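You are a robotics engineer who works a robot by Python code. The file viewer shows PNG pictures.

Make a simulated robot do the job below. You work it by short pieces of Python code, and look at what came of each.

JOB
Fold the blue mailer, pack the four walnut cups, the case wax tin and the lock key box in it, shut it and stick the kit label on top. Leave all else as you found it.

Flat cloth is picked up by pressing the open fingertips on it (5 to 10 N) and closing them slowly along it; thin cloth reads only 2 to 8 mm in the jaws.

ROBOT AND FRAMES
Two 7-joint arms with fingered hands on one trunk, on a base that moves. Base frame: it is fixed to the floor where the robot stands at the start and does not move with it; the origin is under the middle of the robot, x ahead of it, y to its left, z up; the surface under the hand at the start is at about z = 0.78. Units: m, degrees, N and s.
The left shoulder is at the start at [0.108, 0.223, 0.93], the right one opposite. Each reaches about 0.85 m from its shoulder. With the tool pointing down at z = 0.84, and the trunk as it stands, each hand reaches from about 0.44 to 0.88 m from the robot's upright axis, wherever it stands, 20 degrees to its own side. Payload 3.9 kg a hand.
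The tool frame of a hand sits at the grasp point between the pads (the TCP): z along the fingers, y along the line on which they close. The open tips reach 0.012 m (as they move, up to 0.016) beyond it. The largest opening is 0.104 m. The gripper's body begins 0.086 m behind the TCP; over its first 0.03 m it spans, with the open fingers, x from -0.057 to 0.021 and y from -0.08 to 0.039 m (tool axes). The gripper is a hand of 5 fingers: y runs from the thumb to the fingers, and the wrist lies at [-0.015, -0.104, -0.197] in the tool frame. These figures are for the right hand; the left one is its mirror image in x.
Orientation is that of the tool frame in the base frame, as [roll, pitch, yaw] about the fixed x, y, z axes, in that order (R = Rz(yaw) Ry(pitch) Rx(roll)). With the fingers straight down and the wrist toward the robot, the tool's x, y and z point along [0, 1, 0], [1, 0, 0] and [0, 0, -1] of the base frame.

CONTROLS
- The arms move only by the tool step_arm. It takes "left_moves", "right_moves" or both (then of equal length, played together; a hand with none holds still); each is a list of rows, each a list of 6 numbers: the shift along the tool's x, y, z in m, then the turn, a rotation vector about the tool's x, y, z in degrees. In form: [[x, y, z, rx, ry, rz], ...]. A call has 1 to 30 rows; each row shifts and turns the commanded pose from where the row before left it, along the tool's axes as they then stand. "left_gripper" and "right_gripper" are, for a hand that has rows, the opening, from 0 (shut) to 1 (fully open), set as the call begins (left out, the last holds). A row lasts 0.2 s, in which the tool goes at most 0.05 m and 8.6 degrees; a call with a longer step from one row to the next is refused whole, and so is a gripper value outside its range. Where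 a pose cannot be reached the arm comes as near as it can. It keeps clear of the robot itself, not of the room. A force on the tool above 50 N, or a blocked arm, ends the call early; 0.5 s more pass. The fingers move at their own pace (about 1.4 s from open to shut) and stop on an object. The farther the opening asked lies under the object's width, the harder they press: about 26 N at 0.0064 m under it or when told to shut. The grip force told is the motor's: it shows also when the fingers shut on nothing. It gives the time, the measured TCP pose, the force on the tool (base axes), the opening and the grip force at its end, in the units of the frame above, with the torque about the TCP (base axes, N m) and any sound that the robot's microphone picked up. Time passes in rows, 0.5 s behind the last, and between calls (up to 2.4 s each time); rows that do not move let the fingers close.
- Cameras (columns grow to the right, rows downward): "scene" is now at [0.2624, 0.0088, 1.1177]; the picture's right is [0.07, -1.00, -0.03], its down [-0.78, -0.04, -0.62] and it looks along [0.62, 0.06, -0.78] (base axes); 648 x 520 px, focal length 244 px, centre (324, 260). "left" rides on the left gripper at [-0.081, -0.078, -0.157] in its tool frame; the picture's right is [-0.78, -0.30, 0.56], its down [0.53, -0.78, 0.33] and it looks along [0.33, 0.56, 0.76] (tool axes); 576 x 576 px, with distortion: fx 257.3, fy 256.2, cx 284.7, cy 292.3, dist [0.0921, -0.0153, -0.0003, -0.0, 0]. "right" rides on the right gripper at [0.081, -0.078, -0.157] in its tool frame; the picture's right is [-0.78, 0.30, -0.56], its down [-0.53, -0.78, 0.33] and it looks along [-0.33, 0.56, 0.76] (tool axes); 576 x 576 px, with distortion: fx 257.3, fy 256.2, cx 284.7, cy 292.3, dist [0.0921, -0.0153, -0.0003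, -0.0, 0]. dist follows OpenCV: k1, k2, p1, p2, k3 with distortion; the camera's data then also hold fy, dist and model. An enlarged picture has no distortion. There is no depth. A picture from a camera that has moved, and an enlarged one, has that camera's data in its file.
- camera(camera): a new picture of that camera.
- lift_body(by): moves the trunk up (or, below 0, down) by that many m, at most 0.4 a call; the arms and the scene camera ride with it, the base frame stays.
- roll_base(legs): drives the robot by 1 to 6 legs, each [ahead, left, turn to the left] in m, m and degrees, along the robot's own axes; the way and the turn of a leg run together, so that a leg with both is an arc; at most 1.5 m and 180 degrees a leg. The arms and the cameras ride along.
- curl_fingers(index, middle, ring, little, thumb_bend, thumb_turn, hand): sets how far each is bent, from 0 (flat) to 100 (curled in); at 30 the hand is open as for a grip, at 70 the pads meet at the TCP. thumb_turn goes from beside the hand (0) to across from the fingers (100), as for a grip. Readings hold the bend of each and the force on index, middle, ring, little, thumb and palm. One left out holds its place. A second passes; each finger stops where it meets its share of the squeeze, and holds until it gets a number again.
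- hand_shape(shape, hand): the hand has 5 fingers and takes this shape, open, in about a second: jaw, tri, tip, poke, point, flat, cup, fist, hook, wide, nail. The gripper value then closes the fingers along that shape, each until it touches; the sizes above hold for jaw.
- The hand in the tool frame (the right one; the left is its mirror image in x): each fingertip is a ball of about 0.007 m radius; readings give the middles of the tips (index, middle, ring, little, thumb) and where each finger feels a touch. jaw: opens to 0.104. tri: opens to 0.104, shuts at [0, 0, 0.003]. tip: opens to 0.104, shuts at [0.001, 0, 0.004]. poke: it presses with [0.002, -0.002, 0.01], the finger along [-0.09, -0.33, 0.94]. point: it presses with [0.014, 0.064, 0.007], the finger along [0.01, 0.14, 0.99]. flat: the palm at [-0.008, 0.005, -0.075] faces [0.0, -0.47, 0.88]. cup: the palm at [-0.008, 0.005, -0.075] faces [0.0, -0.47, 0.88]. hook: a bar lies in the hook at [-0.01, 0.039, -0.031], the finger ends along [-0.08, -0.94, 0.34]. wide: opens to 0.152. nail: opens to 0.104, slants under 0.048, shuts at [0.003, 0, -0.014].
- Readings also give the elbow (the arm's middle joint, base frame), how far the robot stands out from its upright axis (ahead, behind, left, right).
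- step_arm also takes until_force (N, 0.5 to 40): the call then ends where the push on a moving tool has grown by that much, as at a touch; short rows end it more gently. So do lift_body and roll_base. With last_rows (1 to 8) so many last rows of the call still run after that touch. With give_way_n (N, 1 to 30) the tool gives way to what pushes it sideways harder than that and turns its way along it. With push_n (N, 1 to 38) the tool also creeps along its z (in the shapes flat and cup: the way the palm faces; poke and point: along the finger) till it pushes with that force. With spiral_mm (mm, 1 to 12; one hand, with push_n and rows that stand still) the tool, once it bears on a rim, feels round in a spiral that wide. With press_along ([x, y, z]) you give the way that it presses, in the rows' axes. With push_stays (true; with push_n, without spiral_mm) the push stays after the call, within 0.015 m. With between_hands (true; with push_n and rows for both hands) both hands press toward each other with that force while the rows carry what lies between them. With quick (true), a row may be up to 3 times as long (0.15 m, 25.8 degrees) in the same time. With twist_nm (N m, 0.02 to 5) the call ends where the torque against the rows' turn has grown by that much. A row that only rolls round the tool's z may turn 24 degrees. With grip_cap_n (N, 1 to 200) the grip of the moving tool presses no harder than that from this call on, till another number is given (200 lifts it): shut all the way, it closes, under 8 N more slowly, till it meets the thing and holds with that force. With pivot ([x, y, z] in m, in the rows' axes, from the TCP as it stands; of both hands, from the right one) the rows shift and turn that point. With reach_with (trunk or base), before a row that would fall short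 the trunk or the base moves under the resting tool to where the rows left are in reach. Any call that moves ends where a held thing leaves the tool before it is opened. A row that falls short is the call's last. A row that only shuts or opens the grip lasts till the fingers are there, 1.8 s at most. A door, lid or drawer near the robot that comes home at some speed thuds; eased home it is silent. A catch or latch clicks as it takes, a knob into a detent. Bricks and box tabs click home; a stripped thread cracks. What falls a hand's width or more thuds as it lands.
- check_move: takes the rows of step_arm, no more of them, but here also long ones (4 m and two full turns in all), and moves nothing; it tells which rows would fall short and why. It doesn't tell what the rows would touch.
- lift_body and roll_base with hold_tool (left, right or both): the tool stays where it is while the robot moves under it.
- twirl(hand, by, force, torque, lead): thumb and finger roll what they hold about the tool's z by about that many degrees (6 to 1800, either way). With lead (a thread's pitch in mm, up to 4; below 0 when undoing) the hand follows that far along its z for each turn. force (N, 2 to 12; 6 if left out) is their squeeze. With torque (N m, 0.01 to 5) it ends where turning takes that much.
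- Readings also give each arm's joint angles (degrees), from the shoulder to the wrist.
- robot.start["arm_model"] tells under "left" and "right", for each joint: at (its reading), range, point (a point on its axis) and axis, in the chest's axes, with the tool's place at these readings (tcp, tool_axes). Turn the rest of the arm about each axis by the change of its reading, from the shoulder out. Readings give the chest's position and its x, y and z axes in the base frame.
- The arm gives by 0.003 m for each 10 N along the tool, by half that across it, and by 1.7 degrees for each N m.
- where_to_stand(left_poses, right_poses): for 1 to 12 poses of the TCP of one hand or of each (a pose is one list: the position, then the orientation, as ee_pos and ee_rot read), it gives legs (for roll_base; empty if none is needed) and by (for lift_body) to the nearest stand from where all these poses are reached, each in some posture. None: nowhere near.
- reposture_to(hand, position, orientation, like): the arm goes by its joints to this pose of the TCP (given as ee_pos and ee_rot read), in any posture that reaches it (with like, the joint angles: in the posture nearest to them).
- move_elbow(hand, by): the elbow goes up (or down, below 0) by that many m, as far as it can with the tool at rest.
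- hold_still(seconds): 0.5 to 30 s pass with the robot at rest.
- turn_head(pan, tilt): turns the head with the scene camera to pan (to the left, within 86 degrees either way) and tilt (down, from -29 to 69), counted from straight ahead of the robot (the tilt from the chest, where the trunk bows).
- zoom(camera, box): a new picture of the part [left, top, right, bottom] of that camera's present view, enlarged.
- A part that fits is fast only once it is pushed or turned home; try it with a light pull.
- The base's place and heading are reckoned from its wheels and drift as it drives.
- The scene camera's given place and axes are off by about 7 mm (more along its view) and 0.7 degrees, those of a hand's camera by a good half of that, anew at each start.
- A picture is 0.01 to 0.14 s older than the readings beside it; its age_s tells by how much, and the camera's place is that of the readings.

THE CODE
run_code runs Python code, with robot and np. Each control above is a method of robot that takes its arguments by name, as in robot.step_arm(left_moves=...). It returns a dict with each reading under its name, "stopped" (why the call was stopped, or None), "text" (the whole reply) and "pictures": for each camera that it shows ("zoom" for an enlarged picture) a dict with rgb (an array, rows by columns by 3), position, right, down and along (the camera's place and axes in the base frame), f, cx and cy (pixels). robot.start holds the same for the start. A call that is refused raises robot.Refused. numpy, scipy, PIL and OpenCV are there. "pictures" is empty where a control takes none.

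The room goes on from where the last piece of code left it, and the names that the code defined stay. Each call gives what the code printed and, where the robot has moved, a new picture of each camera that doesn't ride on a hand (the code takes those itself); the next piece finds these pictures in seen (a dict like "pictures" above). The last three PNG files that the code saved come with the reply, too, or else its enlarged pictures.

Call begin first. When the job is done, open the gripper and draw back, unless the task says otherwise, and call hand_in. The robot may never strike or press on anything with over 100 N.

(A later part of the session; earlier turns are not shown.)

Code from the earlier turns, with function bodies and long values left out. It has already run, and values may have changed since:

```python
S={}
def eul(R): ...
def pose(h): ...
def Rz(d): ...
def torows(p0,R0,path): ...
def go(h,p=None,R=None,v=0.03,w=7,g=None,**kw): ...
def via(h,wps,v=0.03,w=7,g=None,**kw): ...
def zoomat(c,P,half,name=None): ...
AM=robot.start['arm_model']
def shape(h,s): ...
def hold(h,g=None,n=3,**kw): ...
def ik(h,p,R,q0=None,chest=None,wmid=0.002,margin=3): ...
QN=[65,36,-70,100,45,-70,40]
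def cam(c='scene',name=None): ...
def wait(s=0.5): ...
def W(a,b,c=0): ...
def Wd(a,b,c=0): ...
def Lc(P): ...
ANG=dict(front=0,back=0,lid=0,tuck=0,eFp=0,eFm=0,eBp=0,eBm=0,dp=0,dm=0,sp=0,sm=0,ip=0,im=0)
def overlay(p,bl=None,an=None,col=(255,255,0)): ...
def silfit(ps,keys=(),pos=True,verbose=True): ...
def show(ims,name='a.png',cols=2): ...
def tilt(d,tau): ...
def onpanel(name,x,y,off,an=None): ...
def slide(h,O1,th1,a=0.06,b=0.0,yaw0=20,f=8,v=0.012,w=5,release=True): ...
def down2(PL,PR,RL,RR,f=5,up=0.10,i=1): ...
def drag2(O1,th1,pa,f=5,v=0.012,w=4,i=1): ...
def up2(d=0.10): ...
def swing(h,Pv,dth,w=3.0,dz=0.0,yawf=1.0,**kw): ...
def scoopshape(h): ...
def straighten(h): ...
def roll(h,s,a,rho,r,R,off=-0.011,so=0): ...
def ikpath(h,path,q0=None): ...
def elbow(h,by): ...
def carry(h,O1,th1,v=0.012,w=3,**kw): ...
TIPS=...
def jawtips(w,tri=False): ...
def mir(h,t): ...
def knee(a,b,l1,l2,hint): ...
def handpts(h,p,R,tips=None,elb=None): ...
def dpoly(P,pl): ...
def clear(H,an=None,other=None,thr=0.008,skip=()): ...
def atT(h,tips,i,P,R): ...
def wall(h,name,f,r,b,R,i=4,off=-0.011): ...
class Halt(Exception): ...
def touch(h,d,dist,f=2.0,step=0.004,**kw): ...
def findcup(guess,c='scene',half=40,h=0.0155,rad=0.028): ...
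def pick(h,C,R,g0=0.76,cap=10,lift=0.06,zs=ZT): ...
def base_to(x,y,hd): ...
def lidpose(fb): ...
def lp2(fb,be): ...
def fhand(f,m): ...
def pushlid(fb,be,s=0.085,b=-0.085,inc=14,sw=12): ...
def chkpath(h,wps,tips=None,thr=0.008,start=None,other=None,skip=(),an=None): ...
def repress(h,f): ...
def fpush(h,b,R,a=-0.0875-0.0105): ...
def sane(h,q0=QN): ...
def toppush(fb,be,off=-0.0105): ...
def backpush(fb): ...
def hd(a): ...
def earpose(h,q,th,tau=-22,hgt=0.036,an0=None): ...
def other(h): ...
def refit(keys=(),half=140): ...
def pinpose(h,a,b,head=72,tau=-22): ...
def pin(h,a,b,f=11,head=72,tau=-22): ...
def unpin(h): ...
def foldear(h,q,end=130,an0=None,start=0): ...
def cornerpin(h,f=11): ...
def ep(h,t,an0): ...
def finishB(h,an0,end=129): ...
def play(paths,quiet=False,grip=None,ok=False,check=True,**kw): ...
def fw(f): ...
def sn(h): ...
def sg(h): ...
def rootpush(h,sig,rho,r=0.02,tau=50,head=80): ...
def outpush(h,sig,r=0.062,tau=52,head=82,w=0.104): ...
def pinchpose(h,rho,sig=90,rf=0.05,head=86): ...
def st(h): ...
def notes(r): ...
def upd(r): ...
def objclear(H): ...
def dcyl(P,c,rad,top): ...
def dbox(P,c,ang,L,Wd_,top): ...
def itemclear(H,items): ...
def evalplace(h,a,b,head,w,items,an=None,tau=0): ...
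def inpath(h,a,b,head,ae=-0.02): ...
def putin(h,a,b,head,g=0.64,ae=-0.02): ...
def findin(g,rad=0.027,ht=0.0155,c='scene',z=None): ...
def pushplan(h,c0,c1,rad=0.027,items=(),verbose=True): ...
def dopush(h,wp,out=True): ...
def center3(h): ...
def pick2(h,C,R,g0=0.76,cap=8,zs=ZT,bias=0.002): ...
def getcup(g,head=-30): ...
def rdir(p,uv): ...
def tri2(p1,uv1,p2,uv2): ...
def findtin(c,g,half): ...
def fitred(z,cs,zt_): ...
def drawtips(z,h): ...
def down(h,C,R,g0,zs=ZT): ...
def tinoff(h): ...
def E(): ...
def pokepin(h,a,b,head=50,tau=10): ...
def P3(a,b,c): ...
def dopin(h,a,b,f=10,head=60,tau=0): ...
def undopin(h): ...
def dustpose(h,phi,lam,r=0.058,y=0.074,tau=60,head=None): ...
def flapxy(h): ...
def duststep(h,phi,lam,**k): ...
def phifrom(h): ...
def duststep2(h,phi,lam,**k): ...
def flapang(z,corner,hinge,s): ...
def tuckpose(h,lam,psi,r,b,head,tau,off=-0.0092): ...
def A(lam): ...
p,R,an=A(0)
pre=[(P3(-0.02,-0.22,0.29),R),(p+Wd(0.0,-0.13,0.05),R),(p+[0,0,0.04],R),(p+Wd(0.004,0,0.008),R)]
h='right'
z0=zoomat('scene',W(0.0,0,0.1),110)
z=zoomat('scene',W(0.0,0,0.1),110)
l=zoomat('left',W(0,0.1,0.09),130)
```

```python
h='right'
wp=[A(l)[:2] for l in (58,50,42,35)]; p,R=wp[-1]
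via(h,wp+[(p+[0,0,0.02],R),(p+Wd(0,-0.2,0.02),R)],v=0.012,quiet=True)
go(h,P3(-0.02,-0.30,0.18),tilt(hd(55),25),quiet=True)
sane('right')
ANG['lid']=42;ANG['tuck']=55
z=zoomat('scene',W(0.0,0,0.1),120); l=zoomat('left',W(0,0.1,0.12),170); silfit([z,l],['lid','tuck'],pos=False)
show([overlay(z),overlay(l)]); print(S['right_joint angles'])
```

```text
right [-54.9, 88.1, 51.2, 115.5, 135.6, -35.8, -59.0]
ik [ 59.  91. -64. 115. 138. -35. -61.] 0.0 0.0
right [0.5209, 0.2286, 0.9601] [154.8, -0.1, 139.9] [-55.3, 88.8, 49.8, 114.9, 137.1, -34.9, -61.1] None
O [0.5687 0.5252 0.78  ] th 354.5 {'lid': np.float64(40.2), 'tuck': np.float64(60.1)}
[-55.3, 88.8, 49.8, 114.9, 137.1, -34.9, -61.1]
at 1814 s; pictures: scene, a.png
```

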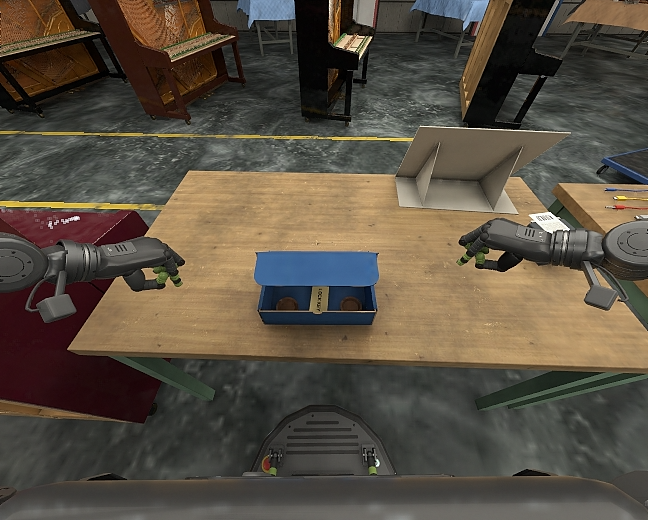

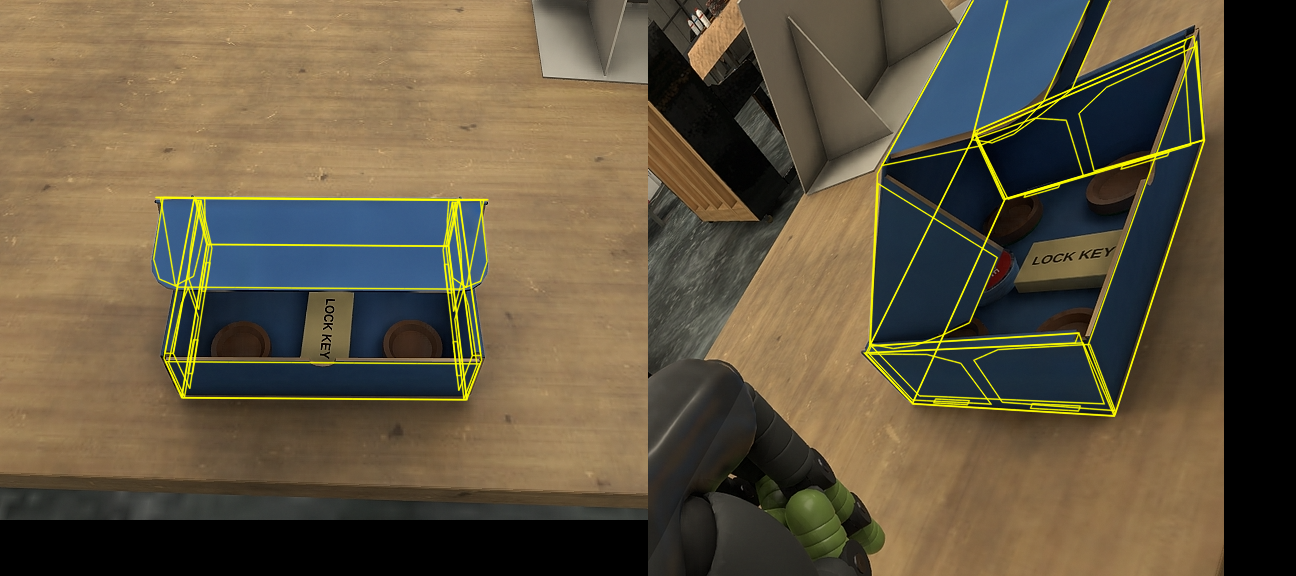

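```python
ANG['tuck']=58
PATHB=[(40,58),(55,61),(62,68),(63,82),(62,96),(62,106),(68,106),(73,105)]
def Bpose(lam,psi,head,t0,t1,r=0.042,b=0.0):
    return tuckpose('right',lam,psi,r,b,head,np.interp(lam+psi,[98,178],[t0,t1]))
for head,t0,t1 in ((15,25,50),(30,25,50),(30,30,60),(45,25,60),(45,30,70),(30,20,40)):
    out={}
    for lam,psi in PATHB:
        p,R,an=Bpose(lam,psi,head,t0,t1)
        for k,v in clear(handpts('right',p,R,TIPS['poke']),an,None,0.012).items(): out[k]=min(out.get(k,99),v)
    print(head,t0,t1,out)
def backpose(head,tau,b=0.0,c=0.058):
    R=tilt(hd(-head),tau); return atT('left',TIPS['poke'],0,P3(0.089+0.0075,b,c),R),R
for head in (20,40,60):
    for tau in (-10,0,10):
        p,R=backpose(head,tau); print(head,tau,[clear(handpts('left',p,R,TIPS['poke']),{'lid':l},None,0.012) for l in (40,60)])
```

```text
15 25 50 {'f0d/tuck': -2, 'f2p/tuck': 9, 'f0d/front': 2, 'f2k/lid': 11, 'f1p/lid': 11, 'f2d/lid': 12, 'f2p/lid': 11, 'f1k/lid': 12, 'f2k/tuck': 10, 'f1p/tuck': 10, 'f2d/tuck': 10, 'f1k/tuck': 11, 'f1d/tuck': 11}
30 25 50 {'f0d/tuck': -2, 'f2k/lid': 3, 'f2d/lid': 4, 'f2p/lid': 3, 'f2k/tuck': 2, 'f2d/tuck': 3, 'f2p/tuck': 2, 'f3p/tuck': 6, 'f1p/lid': 8, 'f3k/lid': 7, 'f1k/lid': 8, 'f3d/lid': 8, 'f1d/lid': 9, 'f3p/lid': 7, 'f1p/tuck': 7, 'f3k/tuck': 6, 'f1k/tuck': 8, 'f3d/tuck': 7, 'f1d/tuck': 8, 'f0d/front': 2, 'th1/front': 12}
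30 30 60 {'f0d/tuck': -2, 'th1/tuck': 11, 'f2k/lid': 9, 'f2d/lid': 10, 'f2p/lid': 9, 'f2k/tuck': 8, 'f2d/tuck': 8, 'f2p/tuck': 7, 'f0d/front': 2, 'th1/front': 10, 'f3k/tuck': 11, 'f3d/tuck': 12, 'f3p/tuck': 11}
45 25 60 {'f0d/tuck': -2, 'f2k/lid': 0, 'f2p/lid': -1, 'f3k/lid': -1, 'f3p/lid': -2, 'f2k/tuck': -2, 'f2d/tuck': -1, 'f2p/tuck': -2, 'f3k/tuck': -3, 'f3d/tuck': -2, 'f3p/tuck': -3, 'f2d/lid': 0, 'f3d/lid': -1, 'f1p/lid': 9, 'f1k/lid': 9, 'f1d/lid': 10, 'f1p/tuck': 8, 'f1k/tuck': 8, 'f1d/tuck': 9, 'thd/front': 8, 'f0d/front': 2, 'th1/front': 6}
45 30 70 {'f0d/tuck': -2, 'th1/tuck': 10, 'f3k/tuck': 1, 'f3p/tuck': 1, 'f2k/lid': 5, 'f2d/lid': 5, 'f2p/lid': 4, 'f3k/lid': 5, 'f3d/lid': 5, 'f3p/lid': 4, 'f2k/tuck': 3, 'f2d/tuck': 3, 'f2p/tuck': 2, 'f3d/tuck': 2, 'th1/front': 4, 'f2k/front': 12, 'thd/front': 7, 'f0d/front': 2, 'f3k/front': 8, 'f1p/tuck': 12}
30 20 40 {'f0d/tuck': -2, 'f2k/lid': -1, 'f2d/lid': 0, 'f2p/lid': -1, 'f2k/tuck': -1, 'f2d/tuck': 1, 'f2p/tuck': 0, 'f1p/lid': 3, 'f3k/lid': 4, 'f1k/lid': 3, 'f3d/lid': 5, 'f1d/lid': 4, 'f3p/lid': 4, 'f1p/tuck': 3, 'f3k/tuck': 3, 'f1k/tuck': 3, 'f3d/tuck': 5, 'f1d/tuck': 4, 'f3p/tuck': 4, 'f0d/front': 2}
20 -10 [{'thd/back': -2, 'f0d/back': -2, 'th1/back': -4, 'th0/lid': -1, 'thd/lid': -8, 'f0d/lid': 8, 'th1/lid': -12}, {'thd/back': -2, 'f0d/back': -2, 'th1/back': -4, 'th0/lid': 10, 'thd/lid': -9, 'f0d/lid': 8, 'th1/lid': -12}]
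20 0 [{'thd/back': 0, 'f0d/back': -2, 'th1/back': -1, 'th0/lid': -12, 'thd/lid': -8, 'cam/lid': -7, 'f0d/lid': 4, 'th1/lid': -12, 'wrist/lid': 6, 'cam/tuck': -7, 'wrist/tuck': 6}, {'thd/back': 0, 'f0d/back': -2, 'th1/back': -1, 'th0/lid': 2, 'thd/lid': -9, 'f0d/lid': 5, 'th1/lid': -12}]
20 10 [{'thd/back': 3, 'f0d/back': -2, 'th1/back': 2, 'f2k/lid': 9, 'th0/lid': -17, 'thd/lid': -9, 'cam/lid': -10, 'palm/lid': 2, 'f0d/lid': 1, 'f3k/lid': 11, 'f1k/lid': 9, 'th1/lid': -8, 'f1d/lid': 7, 'wrist/lid': -23, 'cam/tuck': -25, 'wrist/tuck': -22}, {'thd/back': 3, 'f0d/back': -2, 'th1/back': 2, 'f2k/lid': 11, 'th0/lid': -8, 'thd/lid': -9, 'f0d/lid': 1, 'f1k/lid': 11, 'th1/lid': -11}]
40 -10 [{'thd/back': -2, 'f0d/back': -2, 'th1/back': -5, 'th0/lid': 0, 'thd/lid': -9, 'cam/lid': 10, 'f0d/lid': 6, 'th1/lid': -12, 'cam/tuck': 10}, {'thd/back': -2, 'f0d/back': -2, 'th1/back': -5, 'th0/lid': 11, 'thd/lid': -9, 'f0d/lid': 6, 'th1/lid': -11}]
40 0 [{'thd/back': -1, 'f0d/back': -2, 'th1/back': -3, 'th0/lid': -8, 'thd/lid': -9, 'cam/lid': -10, 'f0d/lid': 3, 'th1/lid': -12, 'cam/tuck': -10}, {'thd/back': -1, 'f0d/back': -2, 'th1/back': -3, 'th0/lid': 4, 'thd/lid': -8, 'f0d/lid': 3, 'th1/lid': -12}]
40 10 [{'thd/back': 1, 'f0d/back': -2, 'th1/back': -1, 'th0/lid': -17, 'thd/lid': -8, 'cam/lid': -9, 'palm/lid': 11, 'f0d/lid': 0, 'th1/lid': -12, 'f1d/lid': 11, 'wrist/lid': -13, 'wrist/dp': -4, 'cam/tuck': -24, 'wrist/tuck': -13}, {'thd/back': 1, 'f0d/back': -2, 'th1/back': -1, 'th0/lid': -5, 'thd/lid': -8, 'f0d/lid': 1, 'th1/lid': -11}]
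60 -10 [{'thd/back': -4, 'f0d/back': -2, 'th1/back': -7, 'th0/lid': 4, 'thd/lid': -9, 'cam/lid': 7, 'f0d/lid': 3, 'th1/lid': -11, 'cam/tuck': 8}, {'thd/back': -4, 'f0d/back': -2, 'th1/back': -7, 'thd/lid': -7, 'f0d/lid': 4, 'th1/lid': -10}]
60 0 [{'thd/back': -5, 'f0d/back': -2, 'th1/back': -7, 'th0/lid': -3, 'thd/lid': -9, 'cam/lid': -9, 'f0d/lid': 1, 'th1/lid': -12, 'cam/tuck': -10}, {'thd/back': -5, 'f0d/back': -2, 'th1/back': -7, 'th0/lid': 7, 'thd/lid': -9, 'f0d/lid': 1, 'th1/lid': -12}]
60 10 [{'thd/back': -3, 'f0d/back': -2, 'th1/back': -6, 'th0/lid': -11, 'thd/lid': -9, 'cam/lid': -15, 'f0d/lid': -1, 'th1/lid': -12, 'cam/tuck': -26}, {'thd/back': -3, 'f0d/back': -2, 'th1/back': -6, 'th0/lid': 0, 'thd/lid': -9, 'f0d/lid': -1, 'th1/lid': -11}]
at 1814 s; pictures: none, as the robot has not moved
```

```python
shape('left','jaw'); hold('left',0.9,3)
upd(robot.curl_fingers(thumb_turn=0,thumb_bend=20,hand='left')); upd(robot.curl_fingers(index=34,middle=34,ring=34,little=34,hand='left'))
TB=np.array([mir('left',t) for t in S['left_fingertips']]); print(np.round(TB,4).tolist(),S['left_bend'])
def backpose(head,tau,b=0.0,c=0.058):
    R=tilt(hd(-head),tau); return atT('left',TB,0,P3(0.089+0.0075,b,c),R),R
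for head in (10,30,50):
    for tau in (-20,-10,0):
        p,R=backpose(head,tau,c=0.062); print(head,tau,[clear(handpts('left',p,R,TB),{'lid':l},None,0.010) for l in (40,60)])
show([zoomat('scene',pose('left')[0],90)])
```

```text
[[0.0064, 0.0543, 0.0036], [-0.0115, 0.0544, 0.004], [-0.027, 0.0554, -0.0006], [-0.0426, 0.0502, -0.0165], [0.0281, -0.0689, -0.0038]] [34.0, 34.0, 34.0, 37.0, 29.0, 80.0]
10 -20 [{'f2d/back': 6, 'f0d/back': -2, 'f3d/back': 10, 'f1d/back': 1, 'th0/lid': -16, 'f0d/lid': 1, 'f3d/lid': 10, 'th1/lid': -6, 'f1d/lid': 9}, {'f2d/back': 6, 'f0d/back': -2, 'f3d/back': 10, 'f1d/back': 1, 'f0d/lid': 1, 'thd/lid': -7, 'th1/lid': -10, 'f1d/lid': 9}]
10 -10 [{'f2d/back': 6, 'f0d/back': -3, 'f3d/back': 6, 'f1d/back': 1, 'th0/lid': -16, 'f2d/lid': 8, 'f0d/lid': -3, 'f3d/lid': 6, 'f1d/lid': 6, 'wrist/lid': -2, 'wrist/tuck': 0}, {'f2d/back': 6, 'f0d/back': -3, 'f3d/back': 6, 'f1d/back': 1, 'th0/lid': -7, 'f2d/lid': 9, 'f0d/lid': -2, 'f3d/lid': 7, 'th1/lid': -12, 'f1d/lid': 6}]
10 0 [{'f2d/back': 5, 'f0d/back': -6, 'f3d/back': 3, 'f1d/back': 1, 'th0/lid': -16, 'f0p/lid': 5, 'palm/lid': -14, 'f2d/lid': 5, 'f0d/lid': -6, 'f3d/lid': 3, 'f1d/lid': 3, 'wrist/lid': -34, 'cam/tuck': -2, 'palm/tuck': -1, 'wrist/tuck': -33}, {'f2d/back': 5, 'f0d/back': -6, 'f3d/back': 3, 'f1d/back': 1, 'th0/lid': -15, 'f2d/lid': 5, 'f0d/lid': -6, 'f3d/lid': 3, 'th1/lid': 0, 'f1d/lid': 4}]
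30 -20 [{'f0d/back': -2, 'f1d/back': 7, 'th0/lid': -16, 'f0d/lid': 1, 'th1/lid': -11}, {'f0d/back': -2, 'f1d/back': 7, 'f0d/lid': 1, 'thd/lid': -10, 'th1/lid': -12}]
30 -10 [{'f0d/back': -3, 'f1d/back': 7, 'th0/lid': -15, 'f0d/lid': -3, 'th1/lid': 9}, {'f0d/back': -3, 'f1d/back': 7, 'th0/lid': -3, 'f0d/lid': -2, 'th1/lid': -12}]
30 0 [{'f0d/back': -5, 'f1d/back': 7, 'th0/lid': -17, 'f0p/lid': 5, 'palm/lid': -4, 'f0d/lid': -6, 'f1d/lid': 9, 'wrist/lid': -18, 'wrist/dp': 9, 'cam/tuck': -1, 'wrist/tuck': -16}, {'f0d/back': -5, 'f1d/back': 7, 'th0/lid': -15, 'f0d/lid': -5, 'th1/lid': -5, 'f1d/lid': 9}]
50 -20 [{'f0d/back': -2, 'th0/lid': -6, 'f0d/lid': 0, 'th1/lid': -10}, {'f0d/back': -2, 'f0d/lid': 0, 'thd/lid': -10, 'th1/lid': -3}]
50 -10 [{'f0d/back': -3, 'th0/lid': -15, 'f0d/lid': -2, 'th1/lid': -6}, {'f0d/back': -3, 'th0/lid': 7, 'f0d/lid': -2, 'thd/lid': 0, 'th1/lid': -12}]
50 0 [{'f0d/back': -5, 'th0/lid': -15, 'f0p/lid': 7, 'f0d/lid': -5, 'wrist/lid': 6, 'cam/tuck': -2}, {'f0d/back': -5, 'th0/lid': -13, 'f0d/lid': -4, 'th1/lid': -12}]
at 1819 s; pictures: scene, a.png
```

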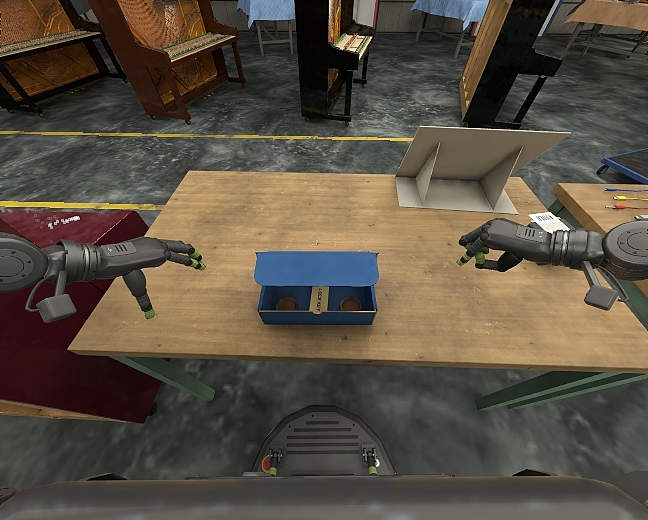

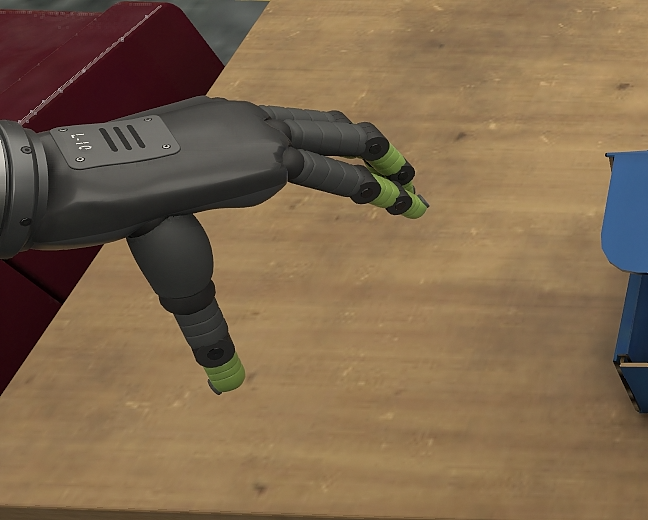

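```python
shape('left','flat'); wait(1)
upd(robot.curl_fingers(index=32,middle=32,ring=32,little=32,hand='left'))
TB=np.array([mir('left',t) for t in S['left_fingertips']]); print(np.round(TB,4).tolist(),S['left_bend'])
for head in (10,30,50):
    for tau in (-25,-15,-5):
        p,R=backpose(head,tau,c=0.064); print(head,tau,[clear(handpts('left',p,R,TB),{'lid':l},None,0.008) for l in (40,60)])
show([zoomat('scene',pose('left')[0],90),cam('left')])
```

```text
[[0.0092, 0.09, -0.0174], [-0.011, 0.0883, -0.0046], [-0.0291, 0.0822, -0.0096], [-0.0476, 0.0615, -0.0231], [0.0402, 0.0574, -0.0474]] [6.0, 12.0, 14.0, 24.0, 73.0, 6.0]
10 -25 [{'f2d/back': -7, 'f0d/back': -2, 'f3d/back': -4, 'f1d/back': -8, 'th0/lid': -9, 'f1p/lid': 3, 'f2d/lid': -6, 'f0d/lid': -1, 'f2p/lid': 7, 'thd/lid': -5, 'f3d/lid': -9, 'th1/lid': -6, 'f1d/lid': -7}, {'f2d/back': -7, 'f0d/back': -2, 'f3d/back': -4, 'f1d/back': -8, 'f1p/lid': 7, 'f2d/lid': -6, 'f0d/lid': -1, 'thd/lid': 4, 'f3d/lid': -7, 'f1d/lid': -7}]
10 -15 [{'f2d/back': -9, 'f0d/back': -4, 'f3d/back': -1, 'f1d/back': -9, 'th0/lid': -17, 'palm/lid': -5, 'f1p/lid': -4, 'f2d/lid': -9, 'f0d/lid': -4, 'f2p/lid': 0, 'thd/lid': -7, 'f3d/lid': -8, 'th1/lid': -7, 'f1d/lid': -9, 'f3p/lid': 4, 'wrist/lid': -21, 'palm/tuck': -3, 'wrist/tuck': -21}, {'f2d/back': -9, 'f0d/back': -4, 'f3d/back': -1, 'f1d/back': -9, 'th0/lid': 3, 'f1p/lid': 2, 'f2d/lid': -8, 'f0d/lid': -4, 'f2p/lid': 6, 'thd/lid': -3, 'f3d/lid': -8, 'th1/lid': 0, 'f1d/lid': -9}]
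10 -5 [{'f2d/back': -9, 'f0d/back': -7, 'f3d/back': 1, 'f1d/back': -9, 'th0/lid': 6, 'f0p/lid': -2, 'palm/lid': -18, 'f1p/lid': -10, 'f2d/lid': -9, 'f0d/lid': -7, 'f2p/lid': -8, 'thd/lid': 1, 'f3d/lid': -9, 'th1/lid': 4, 'f1d/lid': -9, 'f3p/lid': -6, 'wrist/lid': -18, 'cam/tuck': -3, 'palm/tuck': -3, 'wrist/tuck': -37}, {'f2d/back': -9, 'f0d/back': -7, 'f3d/back': 1, 'f1d/back': -9, 'th0/lid': -14, 'f1p/lid': -4, 'f2d/lid': -9, 'f0d/lid': -7, 'f2p/lid': -1, 'thd/lid': -10, 'f3d/lid': -9, 'th1/lid': -11, 'f1d/lid': -9, 'f3p/lid': 5, 'wrist/lid': 4, 'wrist/tuck': 5}]
30 -25 [{'f2d/back': 7, 'f0d/back': -2, 'f3d/back': 6, 'f1d/back': 0, 'th0/lid': -7, 'f2d/lid': 7, 'f0d/lid': -1, 'thd/lid': -10, 'f3d/lid': 6, 'th1/lid': -9, 'f1d/lid': 0}, {'f2d/back': 7, 'f0d/back': -2, 'f3d/back': 6, 'f1d/back': 0, 'f2d/lid': 8, 'f0d/lid': -1, 'thd/lid': 0, 'f3d/lid': 7, 'f1d/lid': 1}]
30 -15 [{'f2d/back': 4, 'f0d/back': -4, 'f3d/back': 4, 'f1d/back': -3, 'th0/lid': -17, 'palm/lid': 5, 'f1p/lid': 3, 'f2d/lid': 4, 'f0d/lid': -3, 'thd/lid': -3, 'f3d/lid': 4, 'th1/lid': -7, 'f1d/lid': -3, 'wrist/lid': -6, 'wrist/tuck': -4}, {'f2d/back': 4, 'f0d/back': -4, 'f3d/back': 4, 'f1d/back': -3, 'th0/lid': 5, 'f1p/lid': 6, 'f2d/lid': 5, 'f0d/lid': -3, 'thd/lid': -6, 'f3d/lid': 4, 'th1/lid': -1, 'f1d/lid': -3}]
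30 -5 [{'f1p/back': 5, 'f2d/back': 1, 'f0d/back': -6, 'f3d/back': 0, 'f1d/back': -6, 'th0/lid': -5, 'f0p/lid': 3, 'palm/lid': -18, 'f1p/lid': -3, 'f2d/lid': 1, 'f0d/lid': -6, 'f2p/lid': 4, 'thd/lid': 6, 'f3d/lid': 0, 'th1/lid': 6, 'f1d/lid': -6, 'wrist/lid': -37, 'palm/dp': 2, 'wrist/dp': -8, 'cam/tuck': -3, 'palm/tuck': 0, 'wrist/tuck': -35}, {'f1p/back': 5, 'f2d/back': 1, 'f0d/back': -6, 'f3d/back': 0, 'f1d/back': -6, 'th0/lid': -12, 'f1p/lid': 1, 'f2d/lid': 1, 'f0d/lid': -6, 'f2p/lid': 7, 'thd/lid': -10, 'f3d/lid': 1, 'th1/lid': -12, 'f1d/lid': -6}]
50 -25 [{'f0d/back': -2, 'f1d/back': 7, 'th0/lid': -1, 'f0d/lid': -1, 'thd/lid': -10, 'th1/lid': -8, 'f1d/lid': 8}, {'f0d/back': -2, 'f1d/back': 7, 'f0d/lid': -1, 'thd/lid': -3}]
50 -15 [{'f0d/back': -3, 'f1d/back': 5, 'th0/lid': -14, 'f0d/lid': -3, 'thd/lid': -5, 'th1/lid': -12, 'f1d/lid': 5}, {'f0d/back': -3, 'f1d/back': 5, 'f0d/lid': -3, 'thd/lid': -8, 'th1/lid': 0, 'f1d/lid': 6}]
50 -5 [{'f1p/back': 7, 'f0d/back': -5, 'f1d/back': 3, 'th0/lid': -17, 'f0p/lid': 5, 'palm/lid': -1, 'f1p/lid': 5, 'f0d/lid': -5, 'thd/lid': 4, 'th1/lid': -1, 'f1d/lid': 3, 'wrist/lid': -8, 'wrist/dp': -7, 'cam/tuck': -5, 'wrist/tuck': 5}, {'f1p/back': 7, 'f0d/back': -5, 'f1d/back': 3, 'th0/lid': -5, 'f1p/lid': 6, 'f0d/lid': -5, 'thd/lid': -10, 'th1/lid': -9, 'f1d/lid': 3}]
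at 1822 s; pictures: scene, a.png
```

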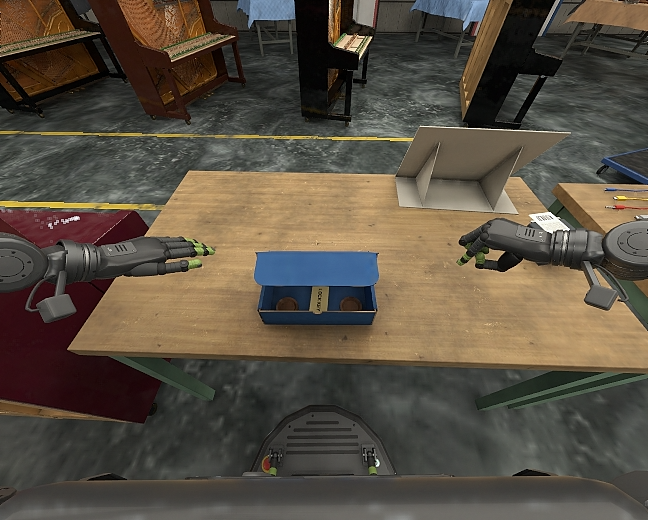

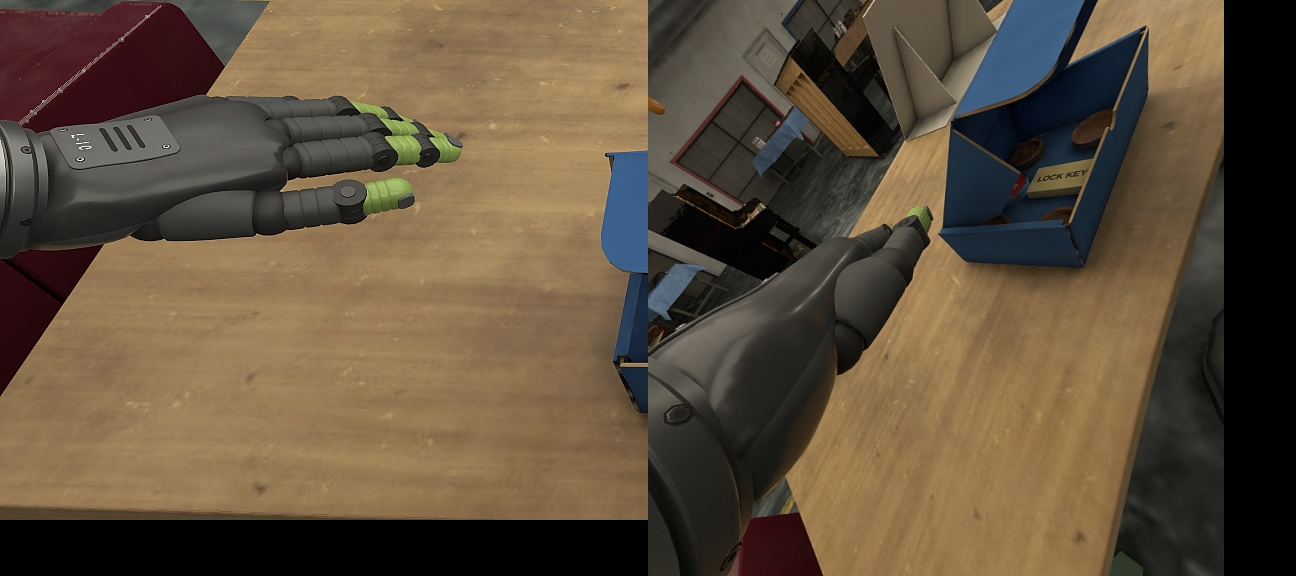

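```python
wait(2); CAND={}
CAND['curl32']=np.array([mir('left',t) for t in S['left_fingertips']]); print(S['left_bend'])
for nm in ('hook','point'):
    shape('left',nm); wait(1.5); CAND[nm]=np.array([mir('left',t) for t in S['left_fingertips']]); print(nm,S['left_bend'])
def backpose(T,head,tau,b=0.0,c=0.06):
    R=tilt(hd(-head),tau); p=atT('left',T,0,P3(0.089+0.0075,b,c),R)
    return p,R
for nm,T in CAND.items():
    print(nm,np.round(T,3).tolist())
    for head in (15,40,65):
        for tau in (-25,-10,5,20):
            p,R=backpose(T,head,tau); H=handpts('left',p,R,T); res=[]
            for l in (40,60):
                c={k:v for k,v in clear(H,{'lid':l},None,0.02).items() if not (k.endswith('/back') and k[2]=='d' and k[0]=='f')}
                k=min(c,key=c.get) if c else None; res.append((k,c.get(k)))
            if res[1][1] is None or res[1][1]>0: print('  ',head,tau,res,'wrist',np.round(Lc(p+R@mir('left',[-0.015,-0.104,-0.197])),3))
```

```text
[19.0, 23.0, 32.0, 37.0, 34.0, 18.0]
hook [60.0, 52.0, 57.0, 68.0, 78.0, 13.0]
point [29.0, 100.0, 100.0, 100.0, 100.0, 87.0]
curl32 [[0.008, 0.075, -0.006], [-0.011, 0.07, 0.004], [-0.028, 0.058, -0.001], [-0.047, 0.052, -0.018], [0.04, 0.057, -0.047]]
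hook [[0.007, 0.033, -0.017], [-0.01, 0.037, -0.01], [-0.028, 0.033, -0.016], [-0.045, 0.02, -0.03], [0.05, 0.048, -0.042]]
   15 -25 [('th1/lid', 2), ('th1/lid', 3)] wrist [0.056 0.034 0.281]
point [[0.014, 0.063, 0.001], [-0.008, -0.008, -0.057], [-0.026, -0.01, -0.062], [-0.037, -0.01, -0.066], [0.018, 0.031, -0.026]]
   40 -25 [('th1/lid', -11), ('thd/lid', 1)] wrist [0.063 0.066 0.31 ]
   65 -25 [('thd/lid', -2), ('f0d/lid', 1)] wrist [0.094 0.074 0.31 ]
at 1829 s; pictures: scene
```

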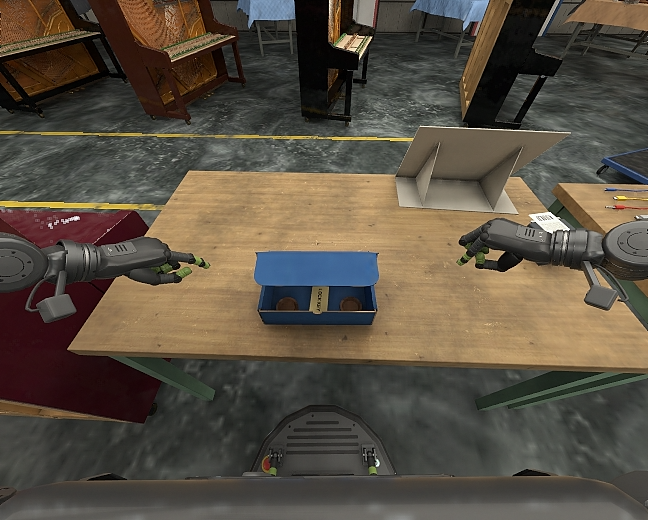

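```python
shape('left','poke')
def backpose(head,tau,b=-0.03,c=0.055):
    R=tilt(hd(head),tau); return atT('right',TIPS['poke'],0,P3(0.089+0.0075,b,c),R),R
for head in (100,110,120,130):
    for tau in (25,40):
        p,R=backpose(head,tau); print(head,tau,clear(handpts('right',p,R,TIPS['poke']),None,None,0.012),np.round(Lc(p+R@np.array([-0.015,-0.104,-0.197])),3))
def Bpose(lam,psi,head=15,t0=28,t1=52,r=0.042,b=-0.01):
    return tuckpose('left',lam,psi,r,b,head,np.interp(lam+psi,[98,178],[t0,t1]))
LP=[list(map(float,list(p)+list(eul(R)))) for p,R,an in [Bpose(*x) for x in PATHB[::2]+PATHB[-1:]]]
p,R=backpose(115,35); RP=[list(map(float,list(p)+list(eul(R))))]
print(robot.where_to_stand(left_poses=LP,right_poses=RP)['text'])
```

```text
100 25 {'th0/back': 2, 'thd/back': -2, 'f0d/back': -3, 'th1/back': -4, 'th0/lid': 1, 'thd/lid': -1, 'f0p/lid': 8, 'f0d/lid': -3, 'th1/lid': -2} [ 0.144 -0.203  0.193]
100 40 {'th0/back': -3, 'thd/back': -1, 'f0p/back': 11, 'f0d/back': -2, 'th1/back': -3, 'th0/lid': -3, 'thd/lid': 0, 'f0p/lid': 8, 'f0d/lid': -1, 'th1/lid': 2} [ 0.149 -0.232  0.142]
110 25 {'th0/back': 9, 'thd/back': 3, 'f0d/back': -2, 'th1/back': 1, 'th0/lid': 9, 'thd/lid': 3, 'f0p/lid': 9, 'f0d/lid': -2, 'th1/lid': 4} [ 0.174 -0.192  0.193]
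110 40 {'th0/back': 7, 'thd/back': 4, 'f0p/back': 12, 'f0d/back': -2, 'th1/back': 2, 'th0/lid': 8, 'thd/lid': 5, 'f0p/lid': 10, 'f0d/lid': 0, 'th1/lid': 10} [ 0.184 -0.22   0.142]
120 25 {'thd/back': 7, 'f0d/back': -2, 'th1/back': 5, 'thd/lid': 7, 'f0p/lid': 10, 'f0d/lid': -1, 'th1/lid': 9} [ 0.201 -0.177  0.193]
120 40 {'thd/back': 9, 'f0d/back': -2, 'th1/back': 7, 'thd/lid': 10, 'f0d/lid': 2} [ 0.215 -0.202  0.142]
130 25 {'thd/back': 10, 'f0d/back': -2, 'th1/back': 9, 'thd/lid': 11, 'f0p/lid': 11, 'f0d/lid': -1} [ 0.225 -0.156  0.193]
130 40 {'f0d/back': -2, 'th1/back': 11, 'f0d/lid': 4} [ 0.244 -0.179  0.142]
legs: [[0.0, 0.0, 60.0]]
by: 0.0
at 1831 s; pictures: scene
```

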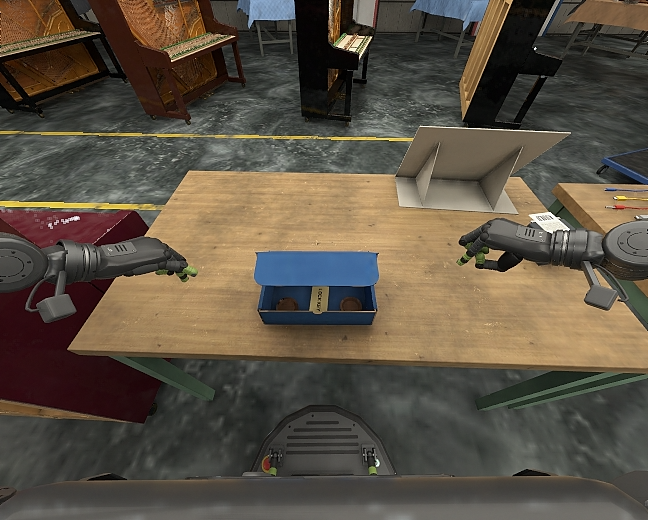

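```python
bx,by,bh=S['robot x, y, heading']; cp=np.array(S['chest position']); cR=np.array(S['chest axes']).T
cpl=Rz(-bh)@(cp-[bx,by,0]); cRl=Rz(-bh)@cR; print(cpl,AM['left']['range'],QN)
def chestat(x,y,hd_,dz=0): return (np.array([x,y,dz])+Rz(hd_)@cpl,Rz(hd_)@cRl)
for st_ in ((0.10,0.15,40),(0.12,0.25,35),(0.13,0.30,45),(0.14,0.2,50),(0.14,0.35,35)):
    ch=chestat(*st_); print(st_)
    for x in (PATHB[0],PATHB[-1]):
        p,R,an=Bpose(*x); q,e,ea,pts=ik('left',p,R,QN,ch); print('  L',np.round(q),round(e*1000,1),np.round(pts[3],2))
    p,R=backpose(118,38); q,e,ea,pts=ik('right',p,R,QN,ch); print('  R',np.round(q),round(e*1000,1),np.round(pts[3],2))
```

```text
[-0.01168292  0.00281236  1.1456    ] [[-66.0, 170.0], [-23.0, 147.0], [-147.0, 147.0], [2.0, 144.0], [-164.0, 164.0], [-115.0, 115.0], [-172.0, 172.0]] [65, 36, -70, 100, 45, -70, 40]
(0.1, 0.15, 40)
  L [ 63.  34. -50.  97.  80. -49. -14.] 0.0 [0.05 0.63 1.01]
  L [ 46.  41. -64.  89. -14.  20.  69.] 0.0 [-0.02  0.61  0.96]
  R [ 59.  13. -18.  30.  98. -74. -92.] 0.0 [0.52 0.12 0.98]
(0.12, 0.25, 35)
  L [ 64.  40. -58. 118.  58. -46.  17.] 0.0 [0.09 0.74 1.02]
  L [ 33.  45. -59. 110.   8.   2.  40.] 0.0 [-0.01  0.7   0.94]
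  R [ 46.  22. -22.  56. 104. -74. -83.] 0.0 [0.52 0.12 0.93]
(0.13, 0.3, 45)
  L [ 69.  26. -67. 115.  53. -47.  22.] 0.0 [0.1  0.76 1.03]
  L [ 38.  32. -68. 108.  48.  -3.  -4.] 0.0 [-0.01  0.71  0.91]
  R [ 49.  60. -63.  77. -23.  51.  80.] 0.0 [0.59 0.06 1.02]
(0.14, 0.2, 50)
  L [ 67.  27. -60. 102.  76. -46.  -7.] 0.0 [0.06 0.66 1.02]
  L [ 28.  22. -39.  95. 104. -35. -69.] 0.0 [-0.01  0.54  0.87]
  R [ 59.  55. -76.  73. -16.  42.  78.] 0.0 [0.63 0.05 1.03]
(0.14, 0.35, 35)
  L [ 68.  32. -69. 128.  38. -55.  41.] 0.0 [0.16 0.83 1.03]
  L [ 18.  33. -53. 120.  12. -12.  20.] 0.0 [0.   0.73 0.87]
  R [ 33.  38. -22.  74. 116. -73. -81.] 0.0 [0.52 0.11 0.92]
at 1831 s; pictures: none, as the robot has not moved
```

```python
go('left',P3(-0.08,0.31,0.17),tilt(hd(-45),15),quiet=True)
for st_ in ((0.115,0.46,8),(0.11,0.36,21),(0.12,0.255,35)):
    base_to(*st_); print(np.round(Lc(pose('left')[0]),2),np.round(Lc(pose('right')[0]),2))
z=zoomat('scene',W(0.0,0,0.1),120); silfit([z],['lid','tuck'])
show([overlay(z),overlay(cam('left')),overlay(cam('right'))]); print(S['left_joint angles'],S['right_joint angles'])
```

```text
base [0.1159, 0.4669, 8.3] None
[-0.17  0.29  0.17] [ 0.03 -0.29  0.18]
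base [0.1089, 0.3571, 21.1] None
[-0.26  0.24  0.17] [ 0.06 -0.29  0.18]
base [0.1202, 0.256, 35.1] None
[-0.35  0.17  0.17] [ 0.08 -0.26  0.18]
O [0.57   0.5246 0.78  ] th 354.65 {'lid': np.float64(42.4), 'tuck': np.float64(52.6)}
[32.0, 106.3, -45.0, 125.8, 134.2, -24.6, -51.5] [-55.3, 88.8, 49.8, 114.9, 137.0, -34.9, -61.0]
at 1838 s; pictures: scene, a.png
```

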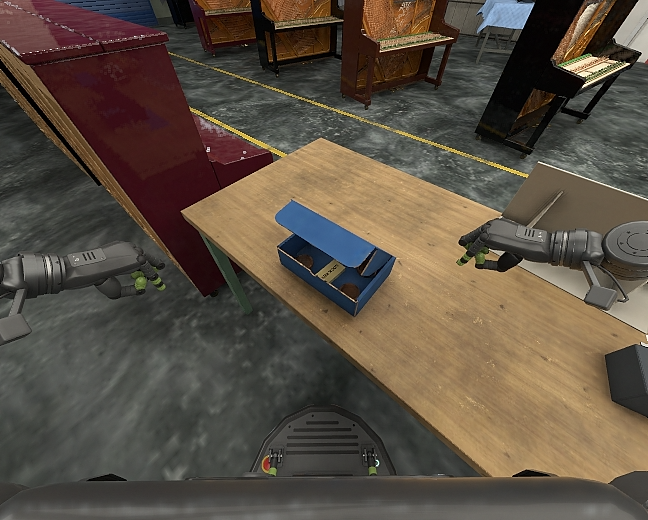

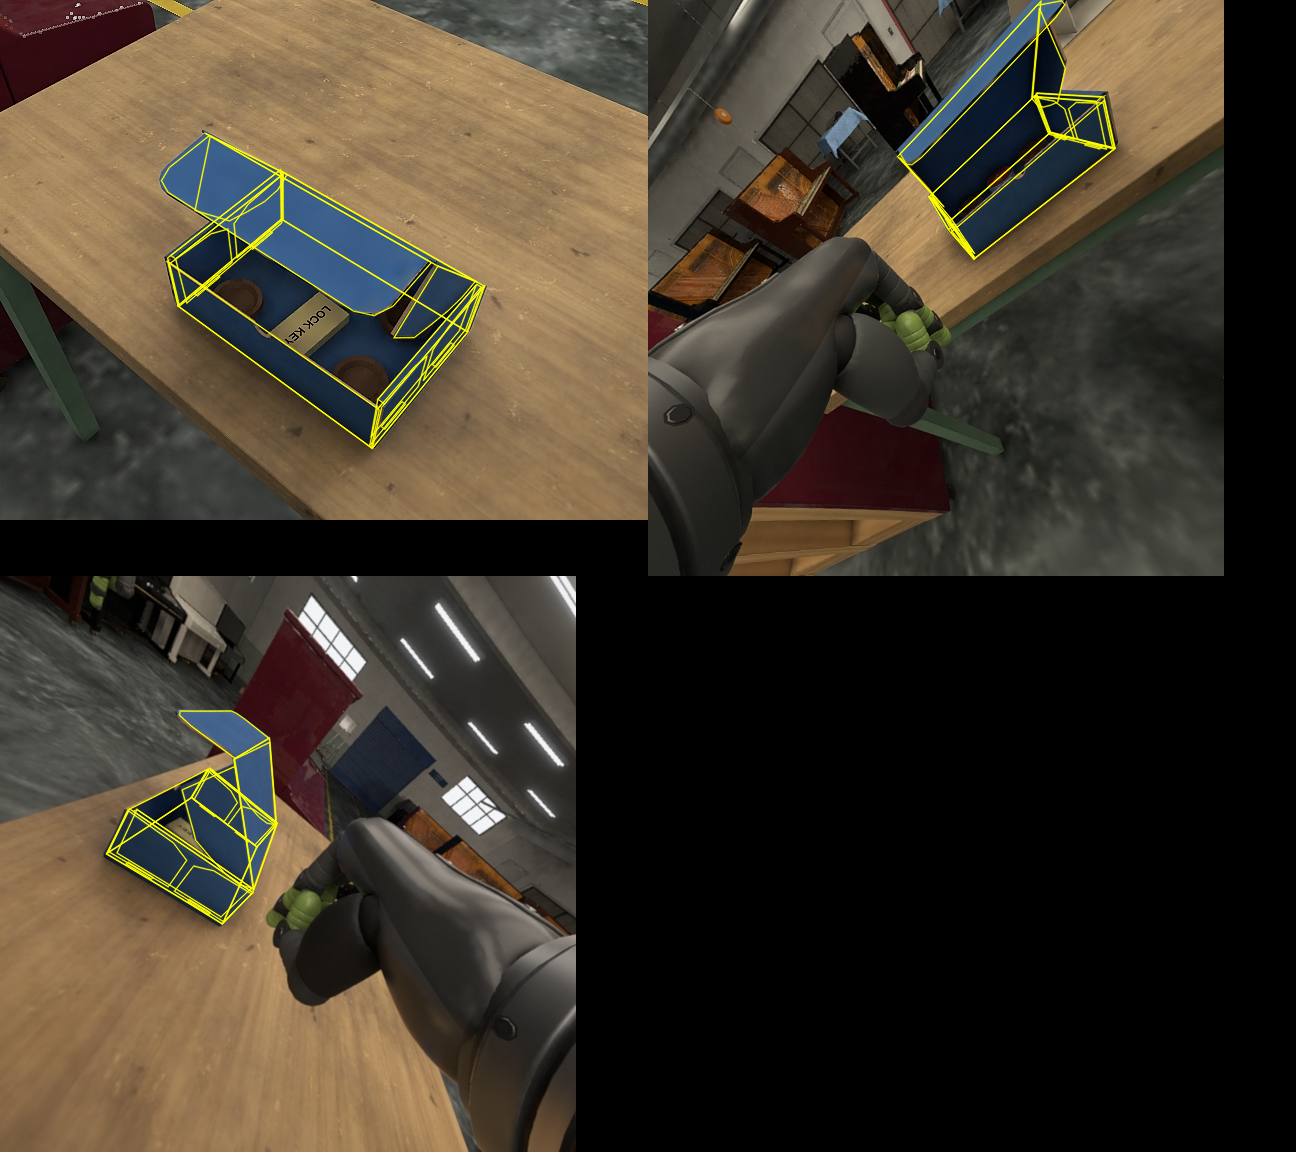

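```python
print(S['right_elbow'],S['left_elbow'])
go('right',P3(0.13,-0.22,0.17),tilt(hd(105),30),quiet=True); print(S['right_joint angles'],S['right_elbow'])
go('left',P3(-0.20,0.08,0.24),tilt(hd(-25),28),quiet=True); print(S['left_joint angles'],S['left_elbow'])
```

```text
[0.4707, -0.1708, 1.1389] [-0.1897, 0.7004, 1.222]
[28.9, 59.2, -13.3, 93.4, 117.7, -65.6, -59.6] [0.5047, -0.0888, 0.9986]
[44.1, 62.7, -29.0, 120.9, 103.2, -51.8, -24.6] [-0.0545, 0.7556, 1.0324]
at 1843 s; pictures: scene
```

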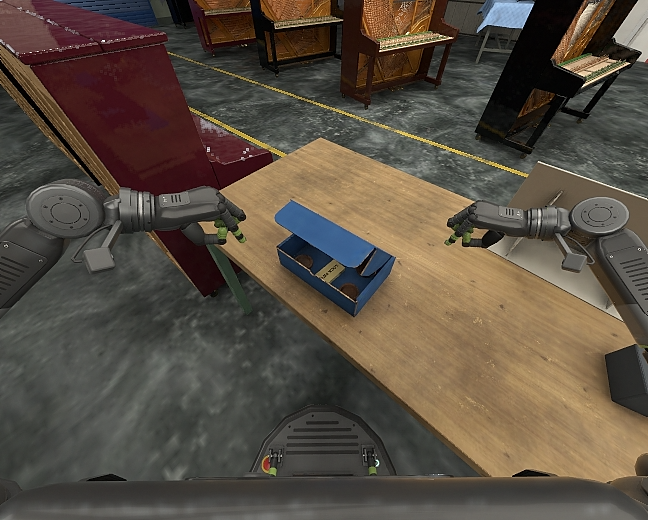

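```python
ANG['lid']=41.5;ANG['tuck']=54
p,R=backpose(120,40,b=-0.02,c=0.052)
wp=[(p+Wd(0.035,-0.04,0.03),R),(p+Wd(0.02,0,0),R),(p+Wd(0.002,0,0),R)]
print(chkpath('right',wp,tips=TIPS['poke'],thr=0.005))
via('right',wp[:2],quiet=True,v=0.02); via('right',wp[2:],v=0.005,until_force=4); print(S['right_joint angles'])
def Bpose(lam,psi,head=22,t0=28,t1=56,r=0.042,b=-0.008):
    return tuckpose('left',lam,psi,r,b,head,np.interp(lam+psi,[95,178],[t0,t1]))
PATHB=[(42,54),(48,58),(55,62),(61,69),(62,82),(62,95),(62,105),(68,105),(73,104)]
out={}
for x in PATHB:
    p,R,an=Bpose(*x)
    for k,v in clear(handpts('left',p,R,TIPS['poke']),an,None,0.010).items(): out[k]=min(out.get(k,99),v)
print(out)
p,R,an=Bpose(*PATHB[0]); via('left',[(p+Wd(-0.04,0.02,0.05),R),(p+[0,0,0.012],R)],quiet=True,v=0.02)
print(robot.check_move(left_moves=torows(*pose('left'),[Bpose(*x)[:2] for x in PATHB]))['text'][:200],S['left_joint angles'])
z=zoomat('scene',W(0.0,0,0.1),120); show([overlay(z),overlay(cam('left')),overlay(cam('right'))])
```

```text
{'f0d/back': 0, 'f0d/lid': 5}
right t=1848.1 pos=[0.6691, 0.4954, 0.8359] err=[0.1 1.1 1.2]mm 0.5deg F=[0.1, 0.7, 0.0] w=0.0 ff=[0.1, 0.0, 0.0, 0.1, 0.1, 0.0] touch=None
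[50.1, 22.5, -28.6, 49.0, 112.4, -75.0, -88.8]
{'f0d/tuck': -2, 'f0d/front': 1}
every row is in reach
left fingertips at the last pose, as now bent (base frame): [[0.485, 0.522, 0.87], [0.452, 0.552, 0.895], [0.451, 0.571, 0.897], [0.451, 0.584, 0.9], [0.449, 0.537, 0.891]] [57.5, 37.0, -47.4, 115.8, 69.6, -52.0, 0.5]
at 1850 s; pictures: scene, a.png
```

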